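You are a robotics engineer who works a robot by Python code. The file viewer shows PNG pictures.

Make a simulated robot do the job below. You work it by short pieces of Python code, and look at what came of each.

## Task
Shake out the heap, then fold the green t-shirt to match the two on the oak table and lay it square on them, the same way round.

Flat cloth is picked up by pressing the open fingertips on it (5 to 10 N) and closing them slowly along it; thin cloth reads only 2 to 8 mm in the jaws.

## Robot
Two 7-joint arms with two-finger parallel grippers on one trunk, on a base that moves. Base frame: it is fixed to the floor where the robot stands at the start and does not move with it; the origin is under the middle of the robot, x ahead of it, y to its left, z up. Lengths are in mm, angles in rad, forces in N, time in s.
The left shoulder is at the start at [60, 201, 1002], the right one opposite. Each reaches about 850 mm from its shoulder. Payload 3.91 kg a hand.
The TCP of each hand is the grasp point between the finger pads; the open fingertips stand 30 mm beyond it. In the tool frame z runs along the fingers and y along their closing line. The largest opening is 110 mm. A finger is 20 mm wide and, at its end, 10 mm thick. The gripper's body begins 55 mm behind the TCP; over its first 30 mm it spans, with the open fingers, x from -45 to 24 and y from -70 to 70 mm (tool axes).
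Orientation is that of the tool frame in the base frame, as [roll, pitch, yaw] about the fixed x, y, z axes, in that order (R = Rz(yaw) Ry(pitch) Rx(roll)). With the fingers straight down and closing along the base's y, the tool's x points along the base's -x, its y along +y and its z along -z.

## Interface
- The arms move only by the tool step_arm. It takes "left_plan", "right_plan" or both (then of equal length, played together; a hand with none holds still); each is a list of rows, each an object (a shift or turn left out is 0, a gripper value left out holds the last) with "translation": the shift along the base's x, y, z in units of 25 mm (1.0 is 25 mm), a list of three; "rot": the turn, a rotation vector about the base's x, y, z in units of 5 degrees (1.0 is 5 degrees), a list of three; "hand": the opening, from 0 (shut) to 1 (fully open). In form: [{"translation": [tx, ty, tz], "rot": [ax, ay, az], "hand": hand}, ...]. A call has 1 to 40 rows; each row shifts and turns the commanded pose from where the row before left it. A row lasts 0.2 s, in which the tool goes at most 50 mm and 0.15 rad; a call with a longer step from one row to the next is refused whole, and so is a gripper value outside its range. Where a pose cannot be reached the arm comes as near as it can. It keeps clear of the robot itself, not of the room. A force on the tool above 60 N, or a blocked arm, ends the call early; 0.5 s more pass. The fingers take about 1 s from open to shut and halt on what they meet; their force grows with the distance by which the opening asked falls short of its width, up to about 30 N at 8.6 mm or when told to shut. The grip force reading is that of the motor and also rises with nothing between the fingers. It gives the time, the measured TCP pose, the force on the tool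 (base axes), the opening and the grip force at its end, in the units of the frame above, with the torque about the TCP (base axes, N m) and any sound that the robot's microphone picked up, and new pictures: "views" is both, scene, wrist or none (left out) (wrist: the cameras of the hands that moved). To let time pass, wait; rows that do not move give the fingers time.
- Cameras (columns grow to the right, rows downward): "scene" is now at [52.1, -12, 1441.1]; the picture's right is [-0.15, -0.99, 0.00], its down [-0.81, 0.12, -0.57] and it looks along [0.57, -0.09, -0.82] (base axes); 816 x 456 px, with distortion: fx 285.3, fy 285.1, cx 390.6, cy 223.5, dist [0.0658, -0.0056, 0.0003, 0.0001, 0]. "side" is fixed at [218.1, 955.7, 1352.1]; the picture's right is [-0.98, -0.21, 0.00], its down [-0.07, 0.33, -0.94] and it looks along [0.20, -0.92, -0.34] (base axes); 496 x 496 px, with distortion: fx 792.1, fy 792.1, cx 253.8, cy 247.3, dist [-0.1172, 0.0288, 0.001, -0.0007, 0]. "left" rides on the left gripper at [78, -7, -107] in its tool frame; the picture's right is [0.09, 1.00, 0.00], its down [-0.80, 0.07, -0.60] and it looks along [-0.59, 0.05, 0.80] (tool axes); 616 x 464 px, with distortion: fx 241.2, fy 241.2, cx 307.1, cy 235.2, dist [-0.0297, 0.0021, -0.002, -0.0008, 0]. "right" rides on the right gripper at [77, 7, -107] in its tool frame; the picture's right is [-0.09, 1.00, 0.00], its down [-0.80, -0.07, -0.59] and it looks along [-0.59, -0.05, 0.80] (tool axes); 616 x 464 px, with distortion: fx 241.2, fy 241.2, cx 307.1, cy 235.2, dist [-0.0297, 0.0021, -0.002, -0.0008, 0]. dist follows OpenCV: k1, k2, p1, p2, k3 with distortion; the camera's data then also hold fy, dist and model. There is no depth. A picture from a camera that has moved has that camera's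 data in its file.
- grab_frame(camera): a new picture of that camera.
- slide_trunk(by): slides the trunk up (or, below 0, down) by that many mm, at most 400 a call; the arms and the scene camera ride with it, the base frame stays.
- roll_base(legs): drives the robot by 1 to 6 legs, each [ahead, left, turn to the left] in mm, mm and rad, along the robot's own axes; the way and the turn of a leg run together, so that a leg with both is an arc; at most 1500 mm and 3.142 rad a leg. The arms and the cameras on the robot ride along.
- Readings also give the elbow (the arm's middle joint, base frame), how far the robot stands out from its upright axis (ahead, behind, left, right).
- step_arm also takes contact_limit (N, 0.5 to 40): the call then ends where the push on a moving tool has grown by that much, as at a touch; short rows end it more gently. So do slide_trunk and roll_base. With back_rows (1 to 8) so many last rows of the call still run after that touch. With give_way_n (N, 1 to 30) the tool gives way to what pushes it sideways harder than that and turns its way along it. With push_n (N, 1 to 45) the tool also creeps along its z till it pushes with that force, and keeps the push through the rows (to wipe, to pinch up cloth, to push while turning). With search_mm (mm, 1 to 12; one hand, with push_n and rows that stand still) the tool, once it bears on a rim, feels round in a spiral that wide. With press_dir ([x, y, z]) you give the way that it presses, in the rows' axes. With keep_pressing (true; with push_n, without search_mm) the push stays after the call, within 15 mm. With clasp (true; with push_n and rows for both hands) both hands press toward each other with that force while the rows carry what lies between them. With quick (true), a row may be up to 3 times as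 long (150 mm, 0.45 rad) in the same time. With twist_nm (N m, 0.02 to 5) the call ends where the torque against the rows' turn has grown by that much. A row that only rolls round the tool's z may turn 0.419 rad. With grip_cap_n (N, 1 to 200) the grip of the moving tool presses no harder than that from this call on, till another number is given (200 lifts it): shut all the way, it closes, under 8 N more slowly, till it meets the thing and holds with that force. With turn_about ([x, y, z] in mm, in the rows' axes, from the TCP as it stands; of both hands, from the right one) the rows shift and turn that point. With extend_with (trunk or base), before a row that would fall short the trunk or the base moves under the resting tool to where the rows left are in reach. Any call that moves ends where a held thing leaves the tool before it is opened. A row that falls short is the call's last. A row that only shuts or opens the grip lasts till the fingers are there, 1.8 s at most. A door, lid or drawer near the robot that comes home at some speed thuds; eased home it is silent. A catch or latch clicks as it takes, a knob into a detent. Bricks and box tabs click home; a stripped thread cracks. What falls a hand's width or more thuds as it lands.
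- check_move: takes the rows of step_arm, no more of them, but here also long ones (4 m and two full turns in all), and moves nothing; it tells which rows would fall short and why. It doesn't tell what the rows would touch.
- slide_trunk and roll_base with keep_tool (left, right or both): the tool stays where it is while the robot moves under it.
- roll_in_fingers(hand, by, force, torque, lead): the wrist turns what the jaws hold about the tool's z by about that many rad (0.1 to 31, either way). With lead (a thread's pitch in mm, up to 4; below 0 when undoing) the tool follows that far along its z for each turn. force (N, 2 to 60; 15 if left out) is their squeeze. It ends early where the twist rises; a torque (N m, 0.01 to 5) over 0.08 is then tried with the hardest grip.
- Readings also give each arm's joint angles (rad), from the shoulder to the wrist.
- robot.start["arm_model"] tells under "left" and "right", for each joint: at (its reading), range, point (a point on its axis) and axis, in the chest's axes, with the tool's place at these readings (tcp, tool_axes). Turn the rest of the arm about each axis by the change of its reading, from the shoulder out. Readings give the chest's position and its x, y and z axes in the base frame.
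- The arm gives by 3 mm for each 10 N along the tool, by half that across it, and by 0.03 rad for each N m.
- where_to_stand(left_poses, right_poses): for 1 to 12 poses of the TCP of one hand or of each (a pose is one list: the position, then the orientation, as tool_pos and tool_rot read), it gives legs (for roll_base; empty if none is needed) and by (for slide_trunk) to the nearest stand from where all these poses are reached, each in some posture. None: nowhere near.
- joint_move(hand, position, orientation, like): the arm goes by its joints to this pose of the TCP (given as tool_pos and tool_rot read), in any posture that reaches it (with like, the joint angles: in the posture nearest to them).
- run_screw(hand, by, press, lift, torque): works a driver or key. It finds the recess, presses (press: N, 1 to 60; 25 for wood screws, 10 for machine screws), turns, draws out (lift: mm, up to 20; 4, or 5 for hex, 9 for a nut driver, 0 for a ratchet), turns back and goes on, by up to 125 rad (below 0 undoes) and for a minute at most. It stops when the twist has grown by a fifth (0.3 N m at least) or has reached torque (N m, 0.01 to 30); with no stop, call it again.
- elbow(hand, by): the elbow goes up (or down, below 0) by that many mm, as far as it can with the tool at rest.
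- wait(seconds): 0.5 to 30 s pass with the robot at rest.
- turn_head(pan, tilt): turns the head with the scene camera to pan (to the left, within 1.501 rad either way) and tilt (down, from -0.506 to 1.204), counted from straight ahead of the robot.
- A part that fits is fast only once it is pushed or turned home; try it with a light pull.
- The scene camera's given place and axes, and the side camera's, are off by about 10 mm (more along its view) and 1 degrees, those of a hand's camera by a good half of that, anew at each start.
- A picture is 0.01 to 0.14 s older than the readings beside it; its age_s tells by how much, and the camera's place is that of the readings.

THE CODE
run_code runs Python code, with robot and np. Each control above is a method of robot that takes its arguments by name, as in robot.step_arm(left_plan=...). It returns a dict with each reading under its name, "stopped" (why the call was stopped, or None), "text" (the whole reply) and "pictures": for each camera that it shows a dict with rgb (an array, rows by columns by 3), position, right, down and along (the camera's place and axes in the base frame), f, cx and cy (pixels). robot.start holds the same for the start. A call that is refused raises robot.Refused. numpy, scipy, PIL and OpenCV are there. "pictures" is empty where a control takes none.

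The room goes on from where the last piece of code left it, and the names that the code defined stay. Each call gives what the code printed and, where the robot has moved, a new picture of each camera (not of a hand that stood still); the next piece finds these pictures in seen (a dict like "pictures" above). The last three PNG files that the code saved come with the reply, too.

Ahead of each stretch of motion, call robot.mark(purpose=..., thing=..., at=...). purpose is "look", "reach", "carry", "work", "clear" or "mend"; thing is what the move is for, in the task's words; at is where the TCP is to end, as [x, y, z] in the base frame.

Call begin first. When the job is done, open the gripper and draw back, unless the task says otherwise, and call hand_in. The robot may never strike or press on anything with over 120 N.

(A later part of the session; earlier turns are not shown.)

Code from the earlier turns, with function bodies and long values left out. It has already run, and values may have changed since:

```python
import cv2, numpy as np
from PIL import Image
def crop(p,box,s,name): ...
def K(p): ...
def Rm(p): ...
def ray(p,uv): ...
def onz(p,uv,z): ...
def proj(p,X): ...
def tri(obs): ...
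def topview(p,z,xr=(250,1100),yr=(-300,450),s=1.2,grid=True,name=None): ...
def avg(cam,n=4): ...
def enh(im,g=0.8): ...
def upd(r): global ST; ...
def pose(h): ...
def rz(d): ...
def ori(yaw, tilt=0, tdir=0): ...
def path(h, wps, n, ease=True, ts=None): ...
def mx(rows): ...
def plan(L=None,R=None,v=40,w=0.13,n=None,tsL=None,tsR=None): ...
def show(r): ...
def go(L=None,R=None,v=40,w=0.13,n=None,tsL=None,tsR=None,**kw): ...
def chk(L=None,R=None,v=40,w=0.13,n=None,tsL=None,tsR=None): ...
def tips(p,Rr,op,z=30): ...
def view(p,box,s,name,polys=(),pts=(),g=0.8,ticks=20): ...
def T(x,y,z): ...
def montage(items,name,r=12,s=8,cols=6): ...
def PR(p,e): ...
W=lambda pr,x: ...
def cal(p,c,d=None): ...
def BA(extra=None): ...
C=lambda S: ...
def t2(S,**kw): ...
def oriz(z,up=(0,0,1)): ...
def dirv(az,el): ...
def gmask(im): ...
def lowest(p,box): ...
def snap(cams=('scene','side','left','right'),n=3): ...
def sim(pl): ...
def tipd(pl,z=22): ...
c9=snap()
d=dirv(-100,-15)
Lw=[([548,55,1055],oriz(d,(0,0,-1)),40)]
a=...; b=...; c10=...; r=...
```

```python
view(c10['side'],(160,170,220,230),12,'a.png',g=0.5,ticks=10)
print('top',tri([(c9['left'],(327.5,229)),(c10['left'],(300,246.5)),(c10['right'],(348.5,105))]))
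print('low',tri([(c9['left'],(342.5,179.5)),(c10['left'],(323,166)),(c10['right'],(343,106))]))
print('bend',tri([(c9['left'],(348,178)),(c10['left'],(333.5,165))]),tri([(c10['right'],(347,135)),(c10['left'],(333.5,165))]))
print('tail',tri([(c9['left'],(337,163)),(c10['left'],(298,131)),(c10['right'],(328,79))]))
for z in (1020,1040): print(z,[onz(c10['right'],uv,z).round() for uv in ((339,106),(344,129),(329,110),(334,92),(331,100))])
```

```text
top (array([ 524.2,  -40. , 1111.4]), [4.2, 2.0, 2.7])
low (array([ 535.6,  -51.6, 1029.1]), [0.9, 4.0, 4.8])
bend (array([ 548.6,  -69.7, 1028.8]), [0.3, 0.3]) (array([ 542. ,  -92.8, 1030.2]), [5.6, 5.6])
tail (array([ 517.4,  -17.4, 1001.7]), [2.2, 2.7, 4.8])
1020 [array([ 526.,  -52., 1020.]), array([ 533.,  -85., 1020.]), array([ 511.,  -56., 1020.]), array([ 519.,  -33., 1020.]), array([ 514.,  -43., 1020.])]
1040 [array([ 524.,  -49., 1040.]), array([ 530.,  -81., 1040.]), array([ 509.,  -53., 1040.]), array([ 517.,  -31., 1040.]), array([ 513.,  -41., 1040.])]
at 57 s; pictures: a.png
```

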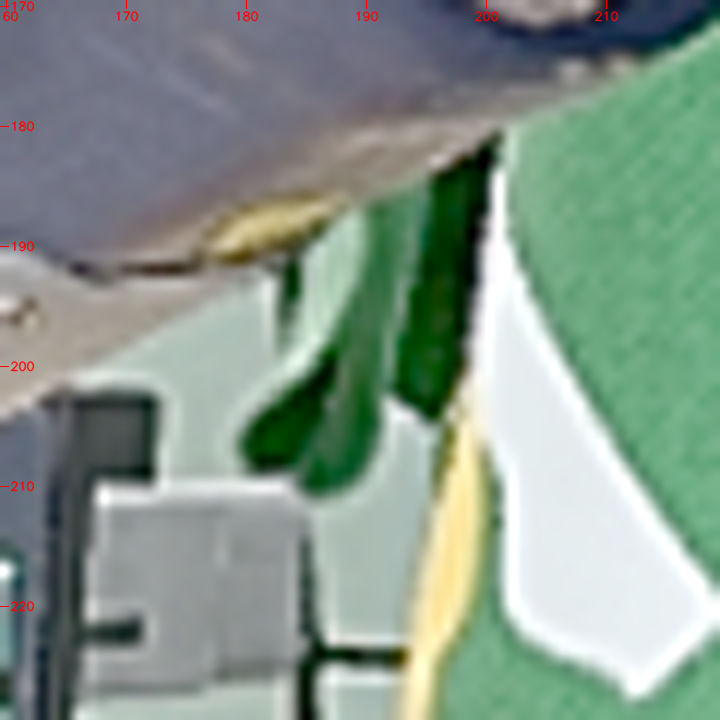

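```python
def ony(p,uv,y):
    o,d=ray(p,uv); return o+d*(y-o[1])/d[1]
print([ony(c10['left'],uv,-49).round() for uv in ((313,170),(329,173),(310,180),(319,183),(305,195),(311,195))])
print([ony(c10['left'],uv,-25).round() for uv in ((302,160),(297,175),(292,190))])
d=dirv(-90,-8); Rg=oriz(d,(0,0,-1)); tip=np.array([536,-75,1042.]); G=tip-30*d
robot.mark(purpose='reach',thing='green t-shirt, top of the hanging sleeve',at=G.tolist())
r=go([(G-40*d+[0,0,0],Rg,27),(G,Rg,27)],v=20)
c11=snap(('left','right','side'),2)
view(c11['left'],(230,100,400,280),5,'a.png',g=0.5)
view(c11['right'],(260,45,400,200),6,'b.png',g=0.6)
```

```text
[array([ 531.,  -49., 1034.]), array([ 546.,  -49., 1035.]), array([ 529.,  -49., 1044.]), array([ 538.,  -49., 1045.]), array([ 525.,  -49., 1059.]), array([ 531.,  -49., 1058.])]
[array([ 524.,  -25., 1024.]), array([ 520.,  -25., 1037.]), array([ 517.,  -25., 1050.])]
t 58.9 stopped None
left [536.7, -45.4, 1046.2] [3.105, 1.433, 1.529] F [0.0, 0.3, 0.0] open 27.1 grip 0.0 q [0.264, 1.037, 0.51, 1.489, 0.887, 0.895, -2.222] elb [341.0, 331.0, 1247.0]
right [470.1, -69.7, 1320.1] [3.138, -0.007, 1.569] F [0.0, -0.3, -0.9] open 2.9 grip 8.8 q [-0.344, 0.585, 0.506, 0.833, -0.562, 1.986, 2.203] elb [236.0, -239.0, 1398.0]
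at 61 s; pictures: scene, left, side, a.png, b.png
```

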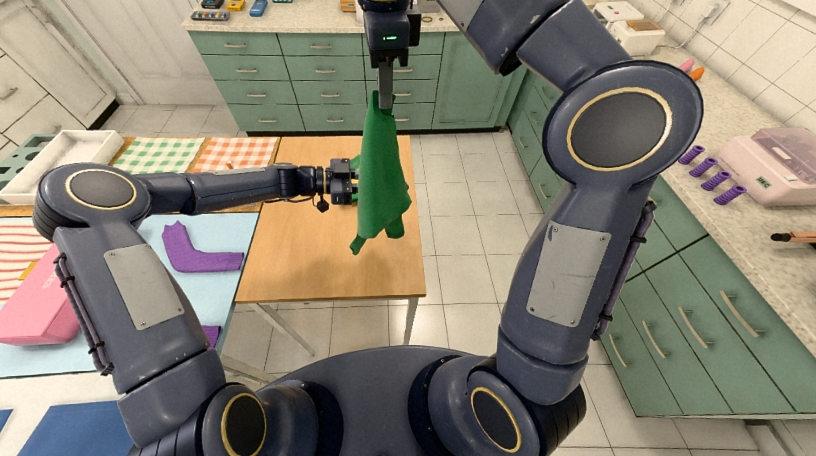

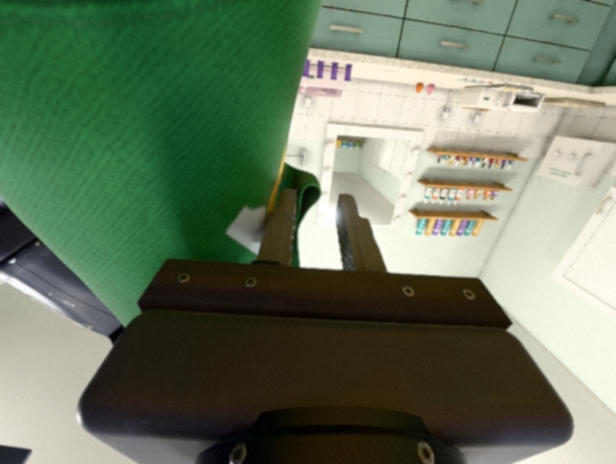

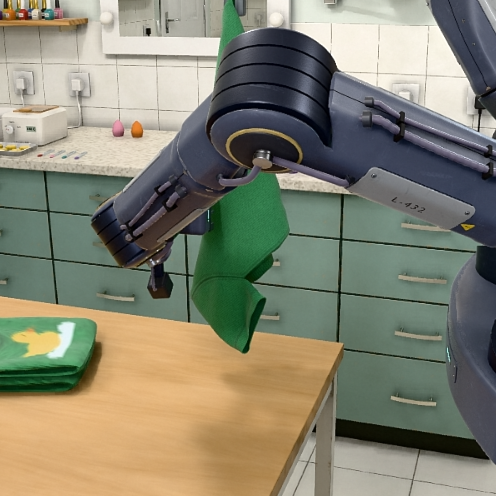

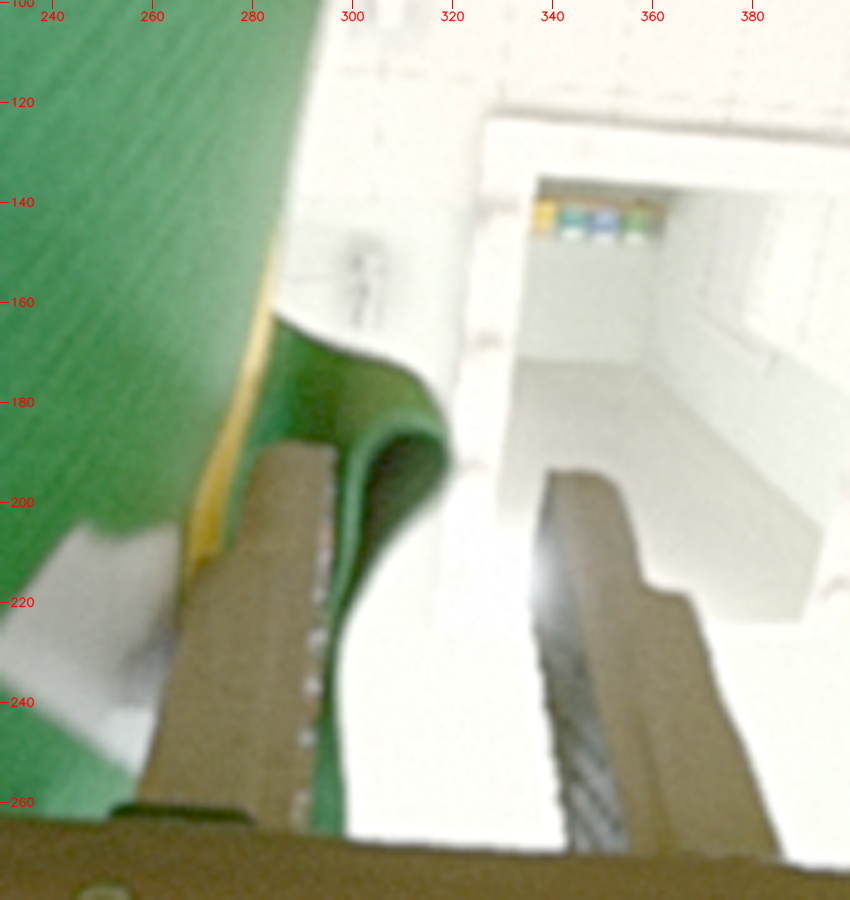

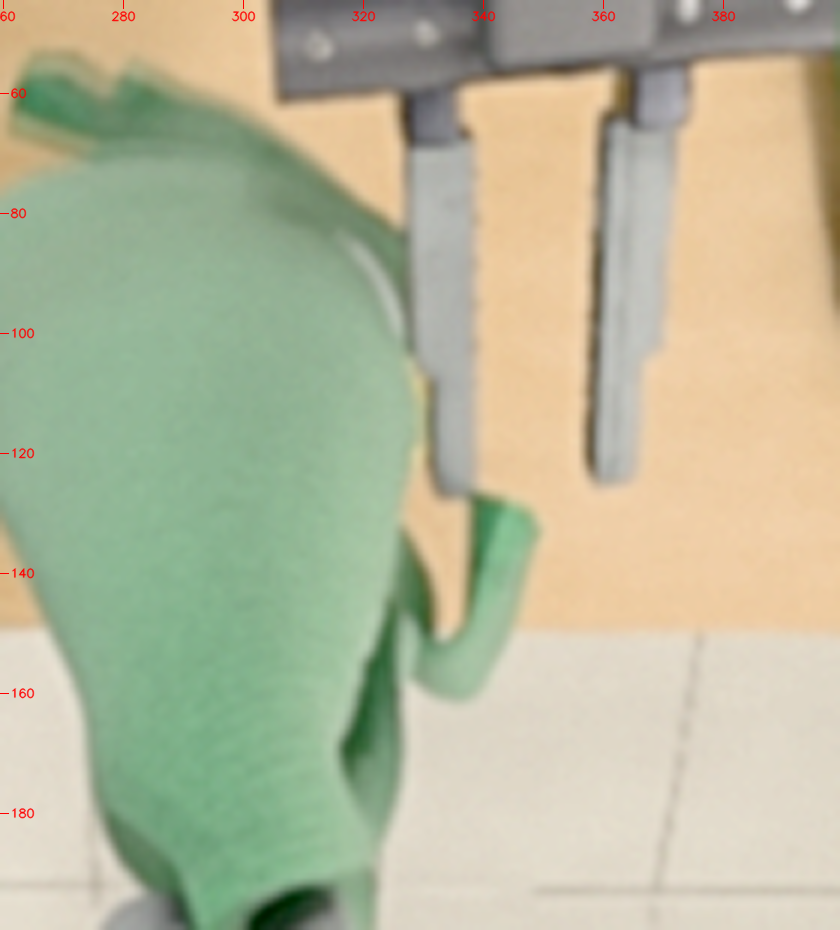

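```python
p,Rr=pose('left'); tip=W((p,Rr),[0,0,30])
d=dirv(-106,-8); Rg=oriz(d,(0,0,-1)); tip2=tip+18*d+[1,0,2]; G=tip2-30*d
robot.mark(purpose='reach',thing='green t-shirt, top of the hanging sleeve',at=G.tolist())
r=go([(G,Rg,27)],n=6)
robot.wait(seconds=0.5)
c11=snap(('left','right'),1)
view(c11['left'],(230,100,400,280),5,'a.png',g=0.5)
view(c11['right'],(260,45,400,200),6,'b.png',g=0.6)
```

```text
t 62.4 stopped None
left [540.6, -63.8, 1044.8] [3.138, 1.433, 1.292] F [0.2, 0.0, -0.3] open 27.1 grip 0.0 q [0.136, 1.162, 0.447, 1.189, 0.707, 1.216, -2.054] elb [367.0, 287.0, 1223.0]
right [470.0, -69.7, 1320.1] [3.138, -0.007, 1.569] F [0.0, -0.2, -0.7] open 2.9 grip 8.6 q [-0.344, 0.585, 0.506, 0.834, -0.562, 1.986, 2.203] elb [236.0, -239.0, 1398.0]
at 64 s; pictures: scene, left, side, a.png, b.png
```

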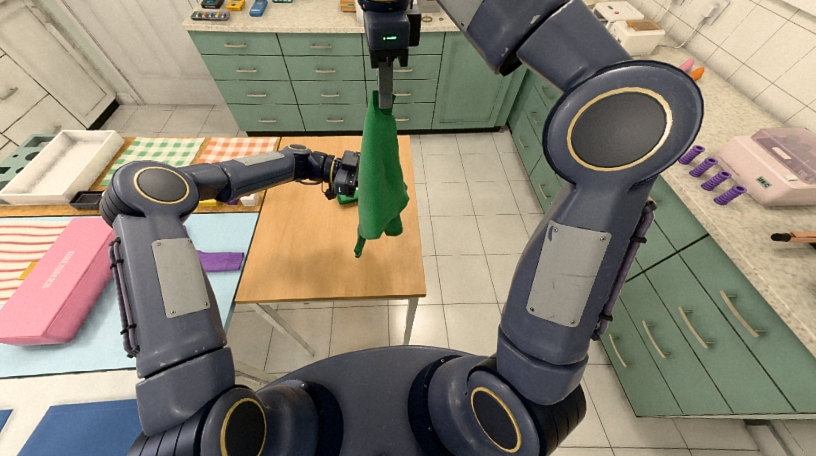

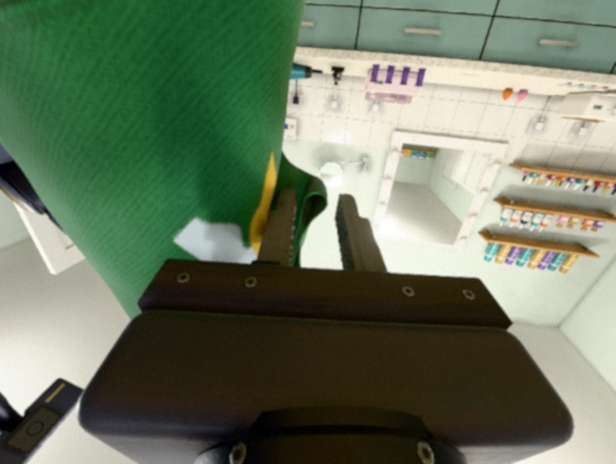

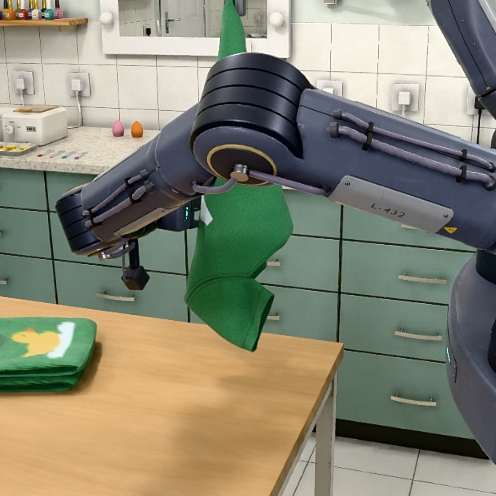

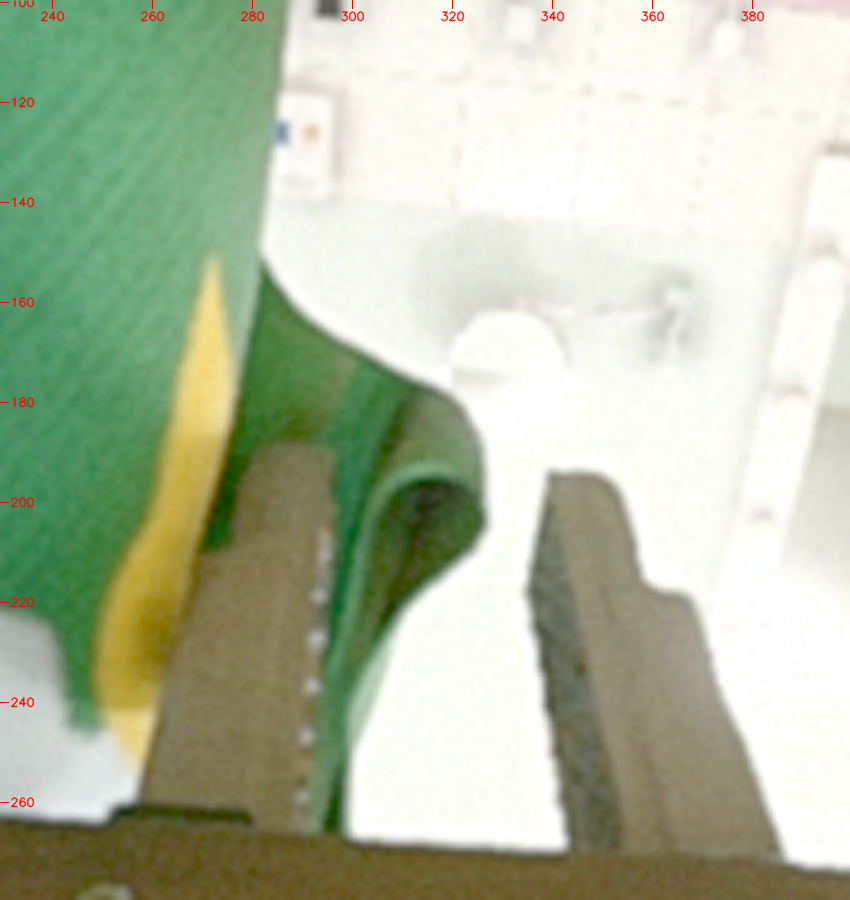

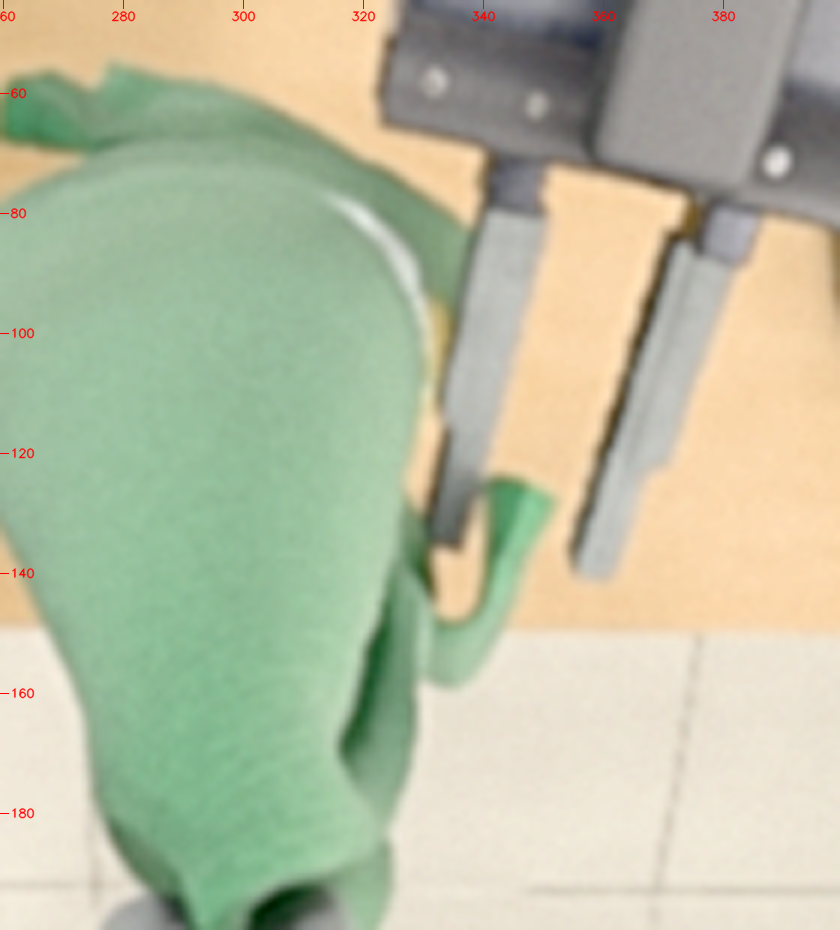

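```python
p,Rr=pose('left'); G=p+9*d+[2,0,0]
pl=plan([(G,Rg,27)],n=2); pl['left_plan']+=[{'hand':0},{'hand':0}]
r=upd(robot.step_arm(**pl)); show(r)
c11=snap(('left','right'),1)
view(c11['left'],(230,100,400,280),5,'a.png',g=0.5)
view(c11['right'],(260,45,400,200),6,'b.png',g=0.6)
```

```text
t 65.7 stopped None
left [540.2, -72.4, 1044.1] [-3.136, 1.433, 1.293] F [-0.2, 0.2, -0.3] open 2.6 grip 29.9 q [0.12, 1.175, 0.45, 1.175, 0.705, 1.213, -2.047] elb [370.0, 281.0, 1221.0]
right [470.0, -69.8, 1320.1] [3.138, -0.007, 1.569] F [0.1, -0.1, -0.8] open 2.9 grip 8.2 q [-0.344, 0.585, 0.506, 0.833, -0.562, 1.986, 2.203] elb [236.0, -239.0, 1398.0]
at 67 s; pictures: scene, left, side, a.png, b.png
```

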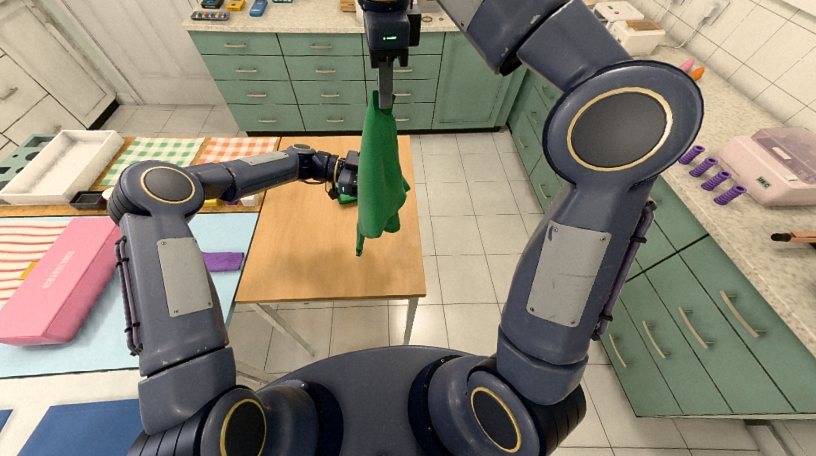

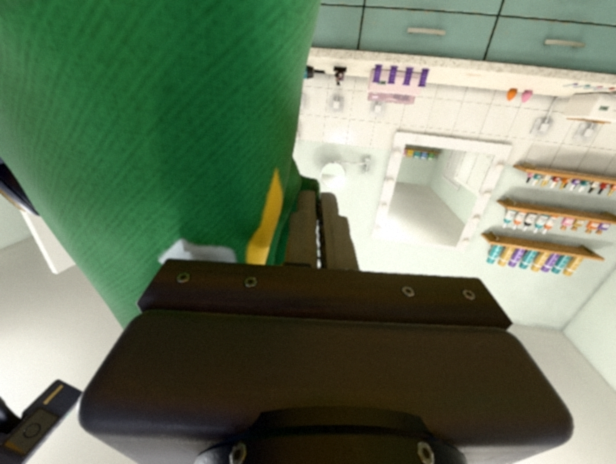

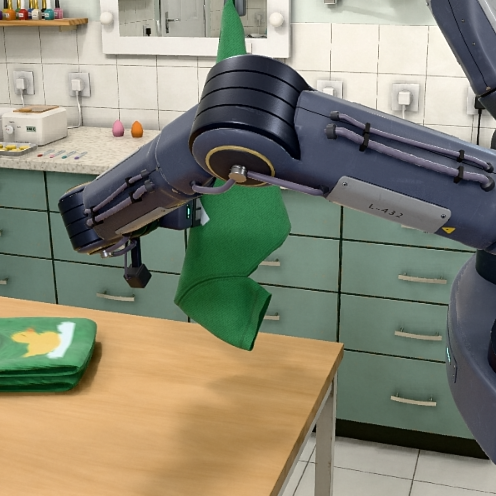

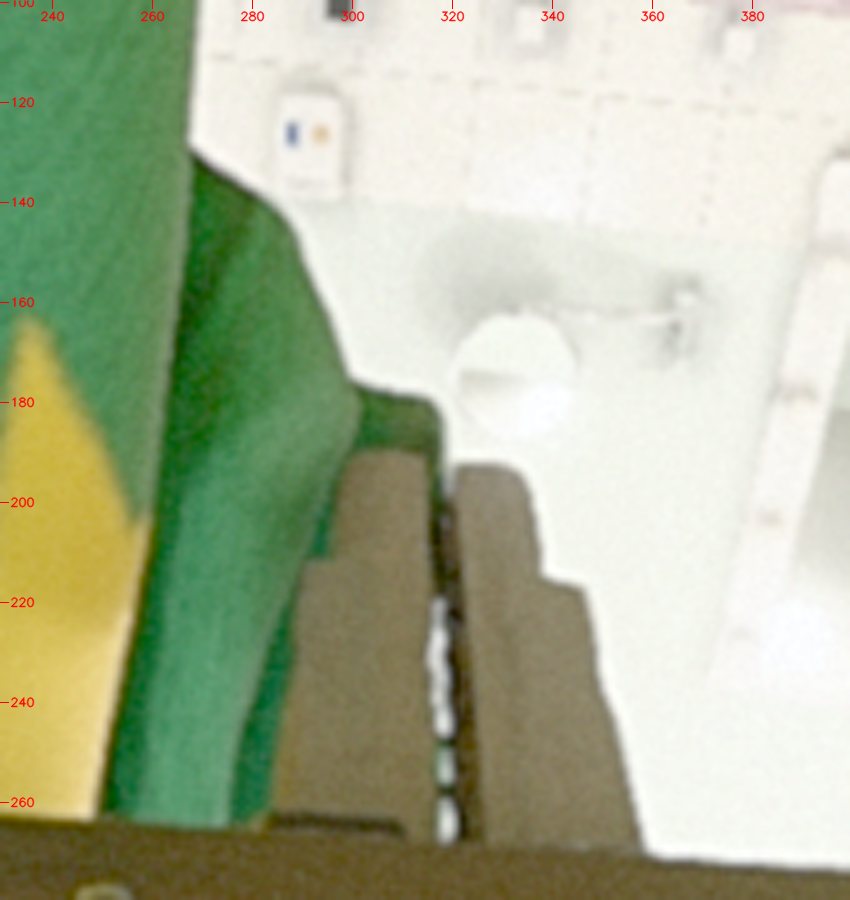

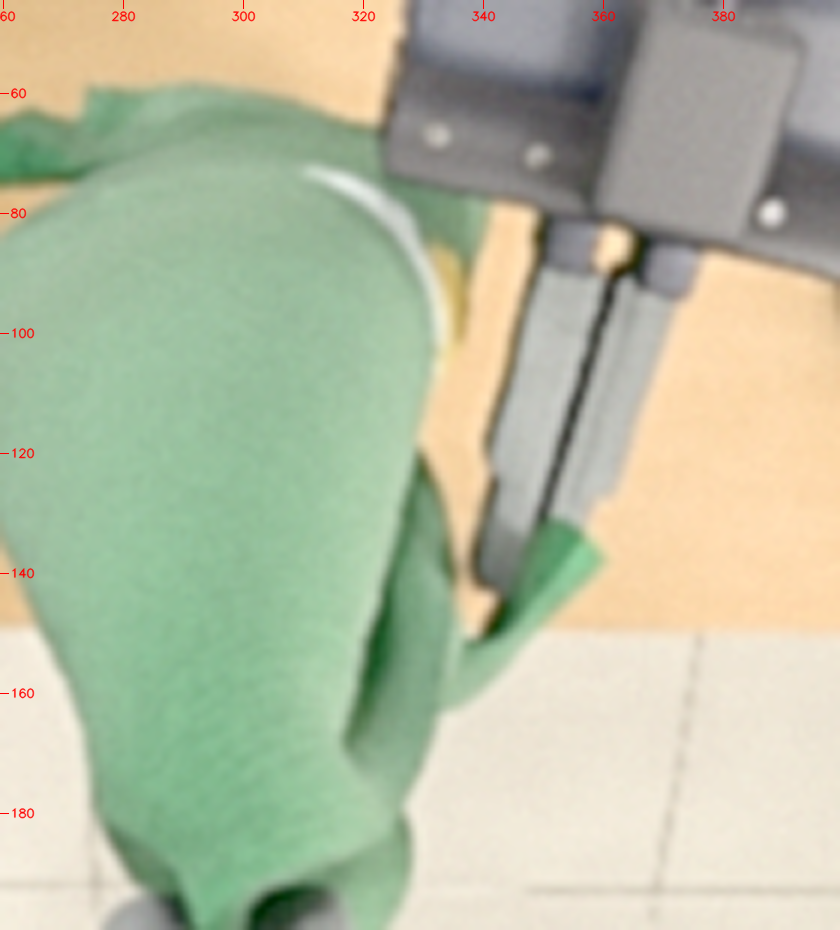

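```python
def TP(tip,Rr,o=None,z=22): return (np.array(tip,float)-Rr.apply([0,0,z]),Rr,o)
Lw=[TP([550,-10,1045],ori(-95,72,-95),0),TP([545,90,1100],ori(-90,52,-88),0),TP([535,165,1190],ori(-90,30,-60),0),TP([530,195,1285],ori(-90,22,0),0)]
Rw=[TP([480,-70,1290],ori(-90,4,0),0),TP([495,-70,1280],ori(-90,10,0),0),TP([515,-70,1270],ori(-90,16,0),0),TP([530,-70,1260],ori(-90,22,0),0)]
ts=[.24,.5,.77,1]
r=chk(Lw,Rw,v=30,tsL=ts,tsR=ts);print(tipd(plan(Lw,Rw,v=30,tsL=ts,tsR=ts)))
if 'every row' in r['text']:
    robot.mark(purpose='work',thing='green t-shirt, spread it between both hands',at=Lw[-1][0].tolist())
    r=go(Lw,Rw,v=30,tsL=ts,tsR=ts)
```

```text
19 rows: every row is in reach
[265, 265, 264, 263, 262, 261, 261, 256, 251, 247, 245, 245, 246, 247, 249, 252, 256, 261, 264, 266]
t 72.3 stopped None
left [521.5, 195.5, 1305.9] [2.752, -0.002, 1.571] F [0.2, -0.1, -0.1] open 2.6 grip 29.8 q [-0.33, 0.286, 0.024, 1.171, -0.457, 1.422, -1.279] elb [150.0, 284.0, 1427.0]
right [521.1, -69.7, 1280.1] [2.761, 0.005, 1.571] F [-0.1, -0.2, -0.4] open 2.9 grip 8.5 q [-0.262, 0.476, 0.511, 1.173, -0.74, 1.485, 2.26] elb [210.0, -267.0, 1407.1]
at 73 s; pictures: scene, right, left, side
```

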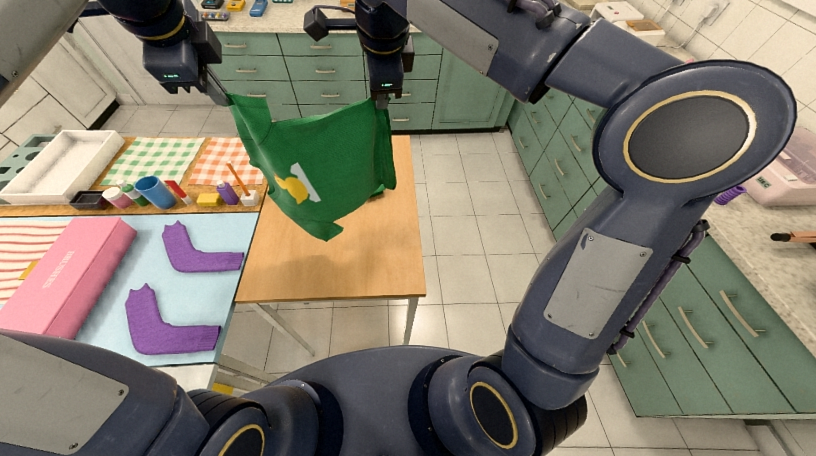

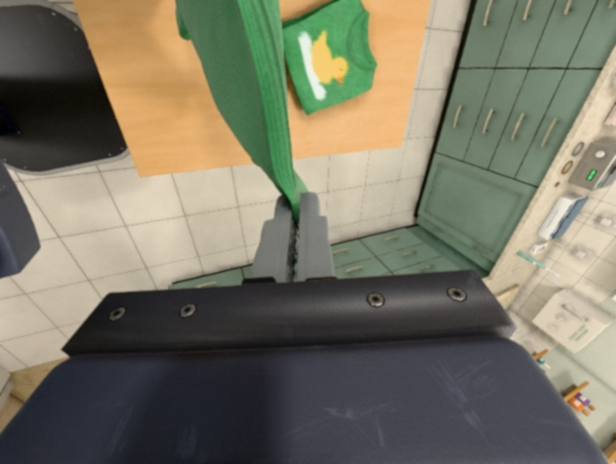

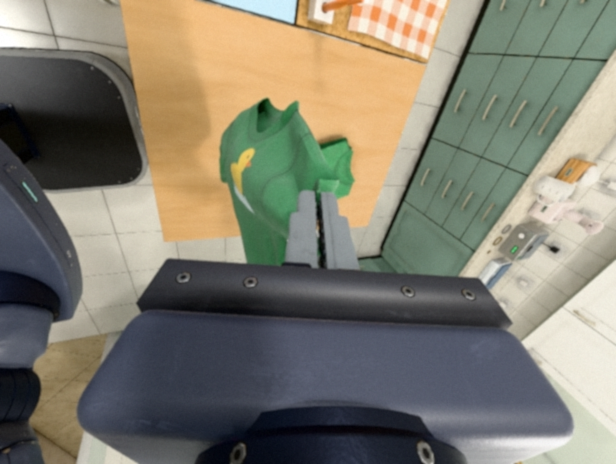

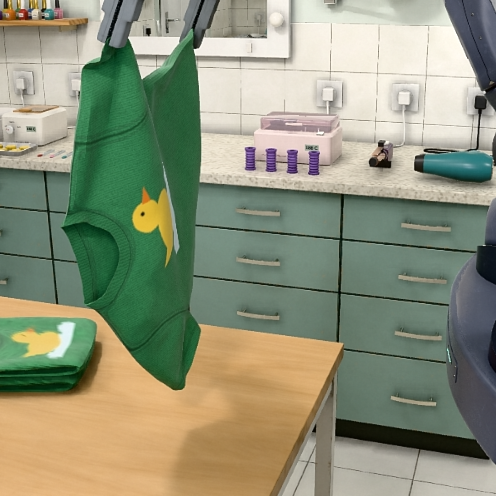

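```python
c12=snap()
view(c12['scene'],(210,80,420,250),6,'a.png',g=0.55)
view(c12['side'],(40,10,230,400),3,'b.png',g=0.6)
a=view(c12['left'],(200,80,370,270),4,None,g=0.6); b=view(c12['right'],(160,0,330,190),4,None,g=0.6)
Image.fromarray(np.hstack([a,b])).save('c.png')
```

```text
at 75 s; pictures: a.png, b.png, c.png
```

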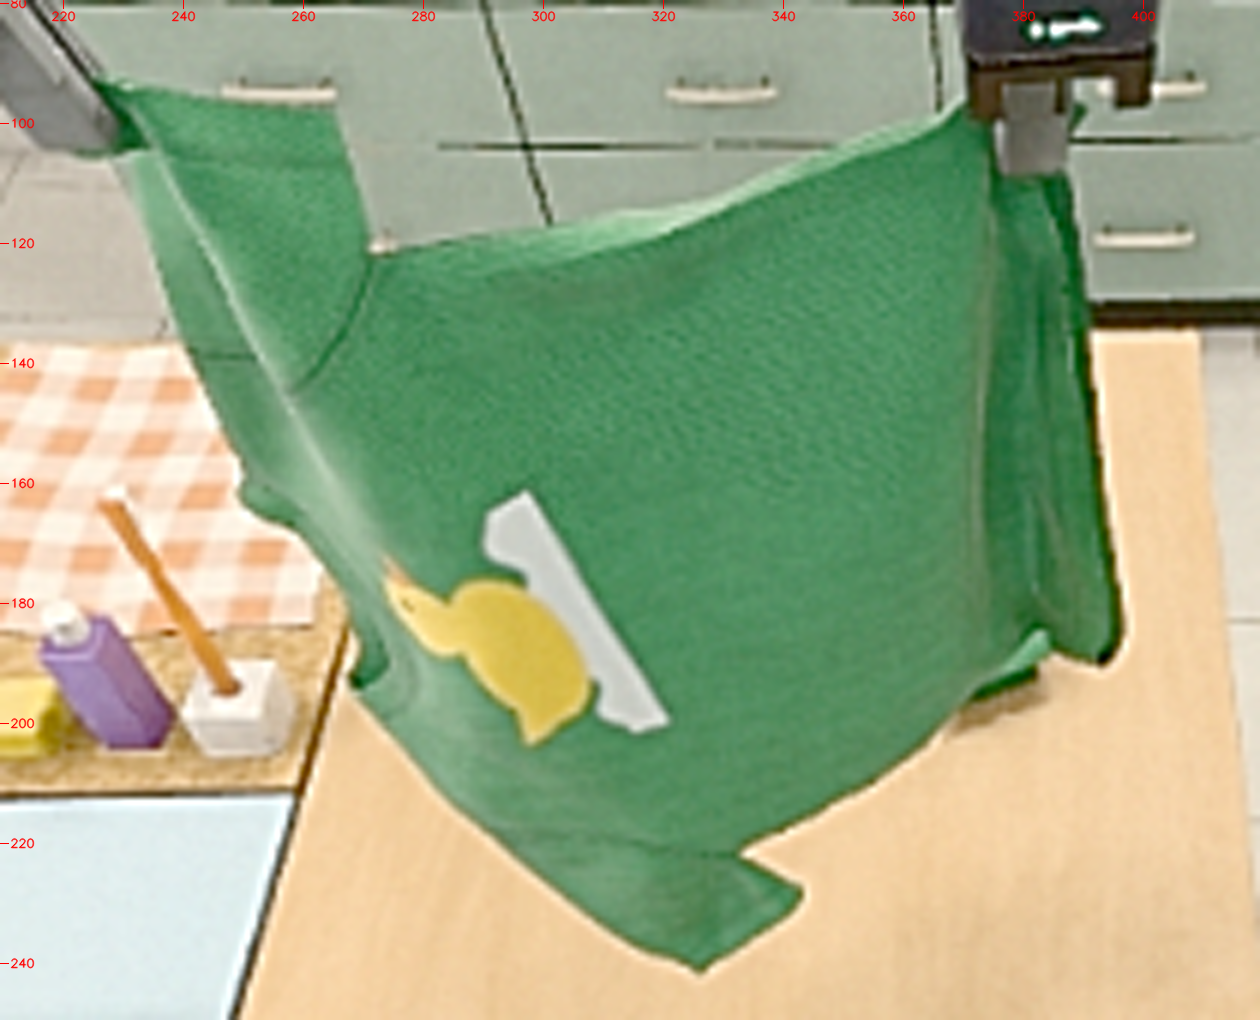

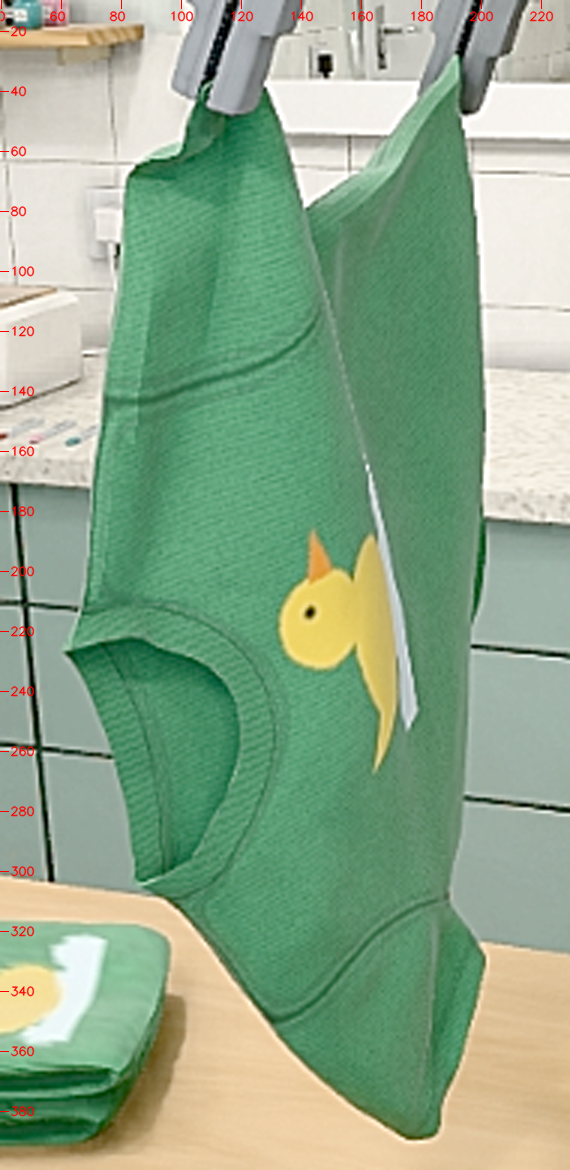

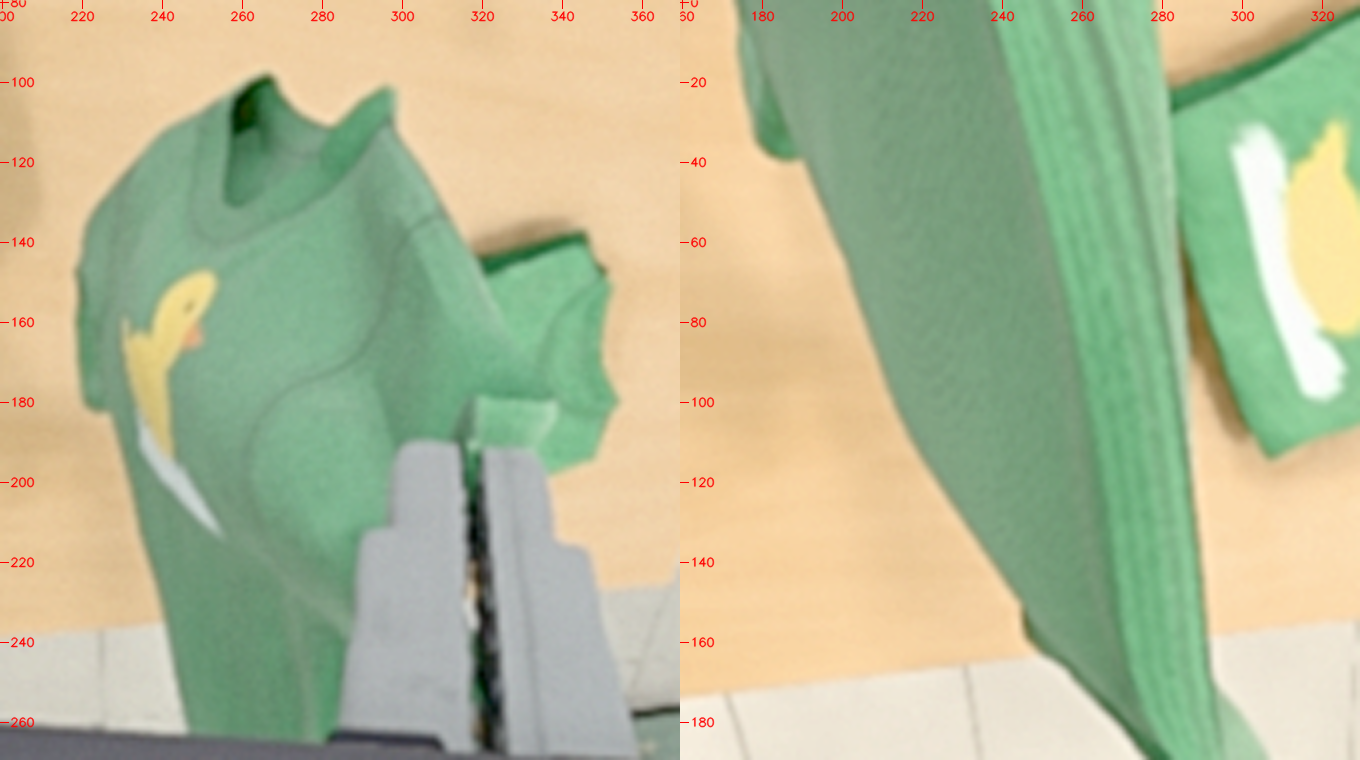

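```python
F={'white top':t2(c12,scene=(297,161.5),side=(162,165),left=(254.5,213)),'white bot':t2(c12,scene=(321,199.5),side=(177.5,250)),
'collar top':t2(c12,scene=(249,161),side=(61.5,227),left=(297,101)),'collar bot':t2(c12,scene=(268,193),side=(85,303),left=(266,98)),
'sh top':t2(c12,scene=(241,138.5),side=(74.5,142),left=(310,132)),'sh bot':t2(c12,scene=(294,218),side=(132,350)),
'cuff bot':t2(c12,scene=(326,241),side=(180,389)),'cuff bot under':t2(c12,scene=(343,228.5),side=(201,329)),'armpit bot':t2(c12,scene=(332,221.5),side=(189,308)),'eye':t2(c12,scene=(277.3,180.3),side=(143,213.5),left=(247,156))}
for k,v in F.items(): print(k,v)
def onx(p,uv,x):
    o,d=ray(p,uv); return o+d*(x-o[0])/d[0]
for x in (520,550,580): print(x,'armpit top',onx(c12['scene'],(271,122),x).round(),'hem bot',onx(c12['scene'],(393,190),x).round(),proj(c12['side'],onx(c12['scene'],(393,190),x))[0].round(),'pleat',onx(c12['scene'],(371,195),x).round())
```

```text
white top (array([ 516.8,  108.9, 1136.8]), [4.8, 6.3, 3.1])
white bot (array([ 508.2,   84.6, 1023.3]), [2.1, 2.1])
collar top (array([ 583.5,  231. , 1094.1]), [1.3, 2.1, 1.4])
collar bot (array([ 567.7,  220. , 1004. ]), [1.6, 1.0, 0.9])
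sh top (array([ 567.5,  214.6, 1175. ]), [4.9, 3.0, 2.6])
sh bot (array([536. , 174.5, 929.8]), [0.4, 0.4])
cuff bot (array([504.5, 104.7, 844.8]), [0.6, 0.6])
cuff bot under (array([495.2,  48. , 905.1]), [4.9, 4.9])
armpit bot (array([499.8,  71.9, 942.3]), [1.3, 1.3])
eye (array([ 519.1,  165.1, 1091.5]), [0.7, 1.6, 1.7])
520 armpit top [ 520.  131. 1235.] hem bot [ 520.  -92. 1022.] [206. 208.] pleat [ 520.  -36. 1012.]
550 armpit top [ 550.  141. 1215.] hem bot [550. -97. 988.] [188. 228.] pleat [550. -37. 977.]
580 armpit top [ 580.  150. 1194.] hem bot [ 580. -101.  954.] [170. 248.] pleat [580. -39. 942.]
at 75 s; pictures: none, as the robot has not moved
```

```python
ZT=798.
u=np.array([np.cos(np.radians(5)),np.sin(np.radians(5)),0])
def layRL(x,h,tilt,dl=(-23,259,53)):
    Rt=np.array([x,-60+(x-335)*0.087,ZT+h]); Lt=Rt+dl
    return TP(Lt,ori(-85,tilt,5),0),TP(Rt,ori(-85,tilt,5),0)
a,b=layRL(765,440,50)
r=chk([a],[b],v=25); print(tipd(plan([a],[b],v=25)))
if 'every row' in r['text']:
    robot.mark(purpose='carry',thing='green t-shirt, out over the table to lay it flat',at=b[0].tolist())
    r=go([a],[b],v=25)
    robot.wait(seconds=0.5)
    c13=snap(n=1)
    view(c13['scene'],(230,60,420,220),6,'a.png',g=0.55)
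```

```text
13 rows: every row is in reach
[266, 266, 266, 266, 265, 265, 265, 265, 265, 265, 265, 265, 265, 265]
t 77.9 stopped None
left [725.4, 234.4, 1304.1] [2.265, 0.003, 1.663] F [-0.3, -0.2, 0.0] open 2.6 grip 30.1 q [-0.195, 0.649, -0.023, 0.784, -0.543, 0.904, -1.302] elb [260.0, 257.0, 1378.0]
right [748.5, -24.2, 1252.7] [2.271, 0.0, 1.66] F [0.1, 0.2, -0.2] open 2.9 grip 8.8 q [-0.312, 0.953, 0.405, 0.635, -1.019, 0.981, 2.079] elb [322.0, -189.0, 1324.0]
at 80 s; pictures: scene, right, left, side, a.png
```

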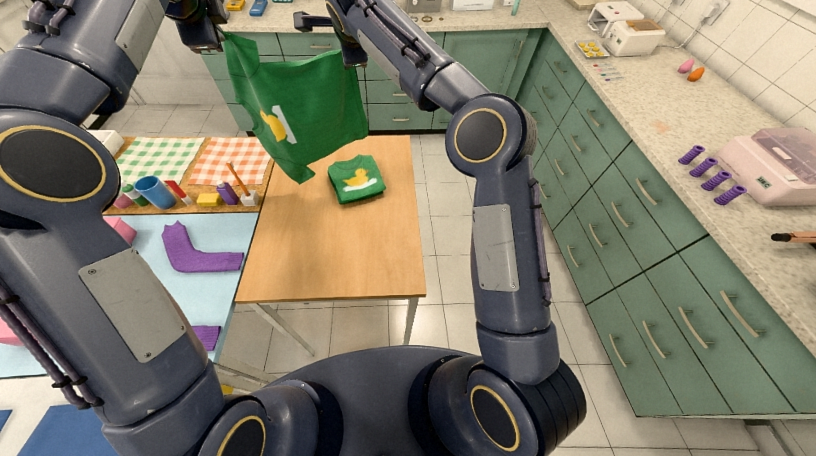

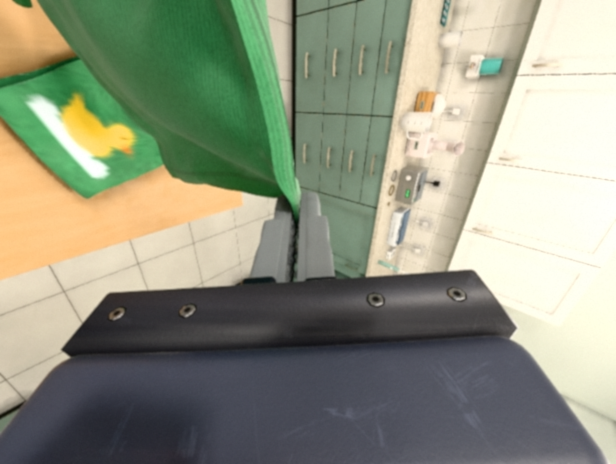

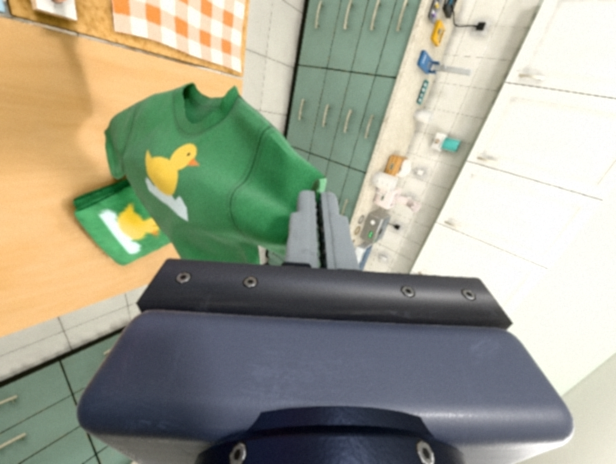

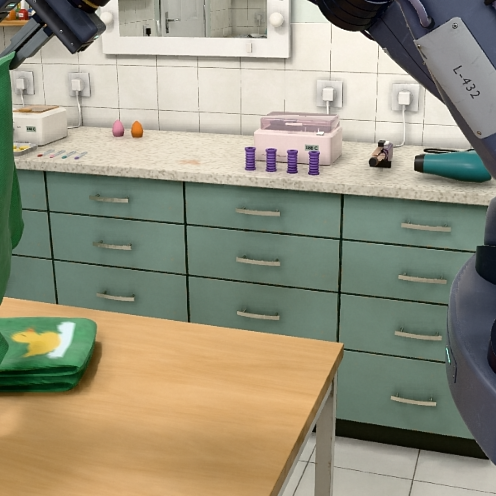

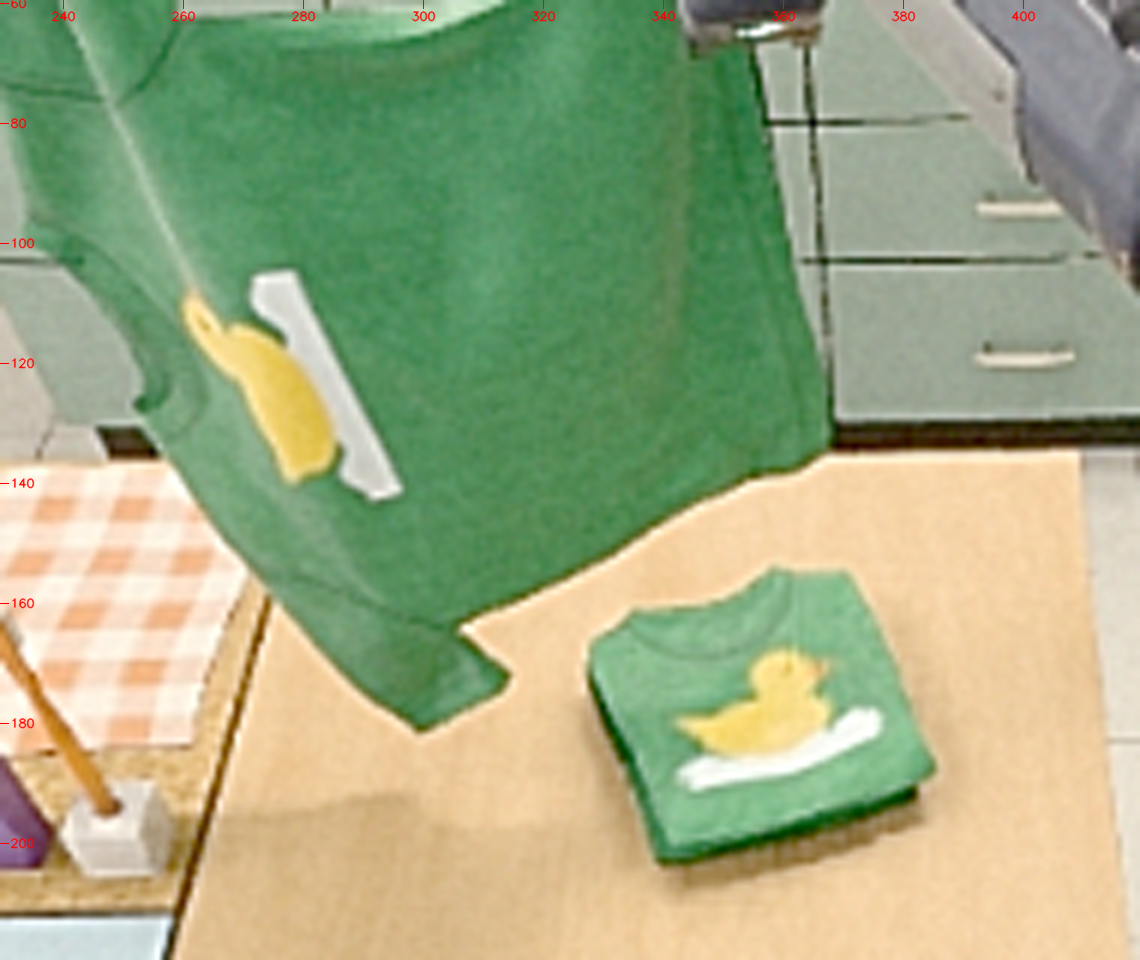

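```python
print('cuff',t2(c13,scene=(299.5,181.5),left=(105,131)),'under',t2(c13,scene=(314.5,172),left=(114,178),right=(27,34)),'hem',t2(c13,scene=(368,133),right=(172,176)))
print('white',t2(c13,scene=(278.5,105),left=(188,221)),t2(c13,scene=(296.5,141),left=(149,190)))
def laypath(pts):
    Lw=[];Rw=[]
    for x,h,t in pts:
        a,b=layRL(x,h,t);Lw.append(a);Rw.append(b)
    P_=np.array([W(pose('right'),[0,0,22])]+[W(b,[0,0,22]) for b in Rw]);s=np.cumsum(np.linalg.norm(np.diff(P_,axis=0),axis=1))
    return Lw,Rw,(s/s[-1]).tolist()
Lw,Rw,ts=laypath([(757,402,50),(700,365,47),(660,330,44),(622,290,42),(480,150,30),(385,55,22)])
chk(Lw,Rw,v=24,tsL=ts,tsR=ts);
```

```text
cuff (array([743.6, 189.7, 852.8]), [2.0, 2.0]) under (array([727.6, 120.6, 898.6]), [10.0, 7.5, 15.4]) hem (array([789.6, -51.4, 989.8]), [0.5, 0.5])
white (array([ 727.2,  162.7, 1140. ]), [2.2, 2.2]) (array([ 734.7,  152.2, 1023.6]), [0.4, 0.4])
29 rows: every row is in reach
at 80 s; pictures: scene, side
```

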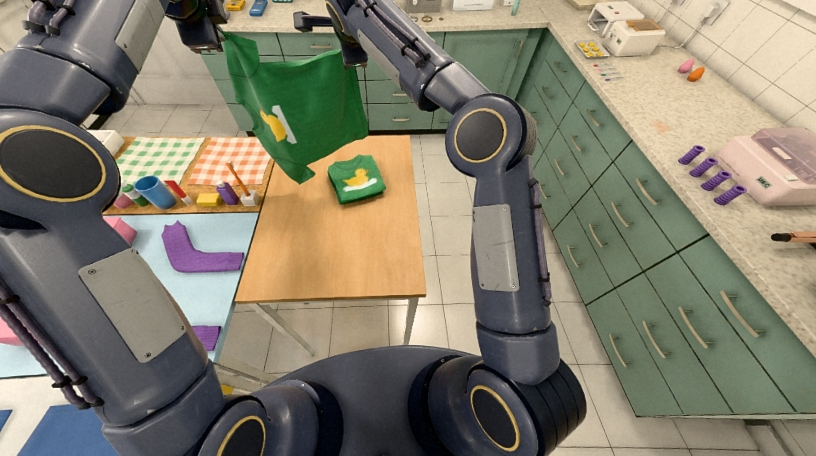

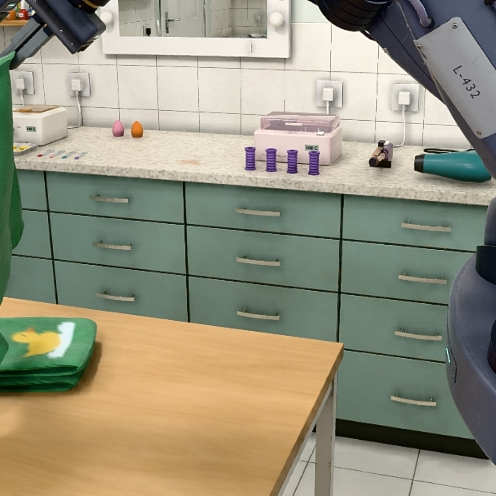

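```python
Lw,Rw,ts=laypath([(757,390,50),(700,357,47),(660,322,44),(600,265,40)])
robot.mark(purpose='work',thing='green t-shirt, lay it flat face down',at=layRL(385,55,22)[1][0].tolist())
r=go(Lw,Rw,v=22,tsL=ts,tsR=ts)
c14=snap(n=1)
view(c14['left'],(40,30,400,290),3.4,'a.png',g=0.6)
```

```text
t 83.4 stopped None
left [563.4, 220.8, 1132.5] [2.45, -0.002, 1.655] F [-0.5, -0.1, 0.1] open 2.6 grip 30.0 q [-0.307, 0.309, -0.197, 1.77, -0.778, 0.513, -0.894] elb [158.0, 283.0, 1425.0]
right [585.9, -37.7, 1079.8] [2.44, 0.002, 1.66] F [0.0, 0.3, -0.4] open 2.9 grip 8.4 q [-0.269, 0.644, 0.243, 1.663, -1.276, 0.648, 2.777] elb [256.0, -243.0, 1384.0]
at 84 s; pictures: scene, right, left, side, a.png
```

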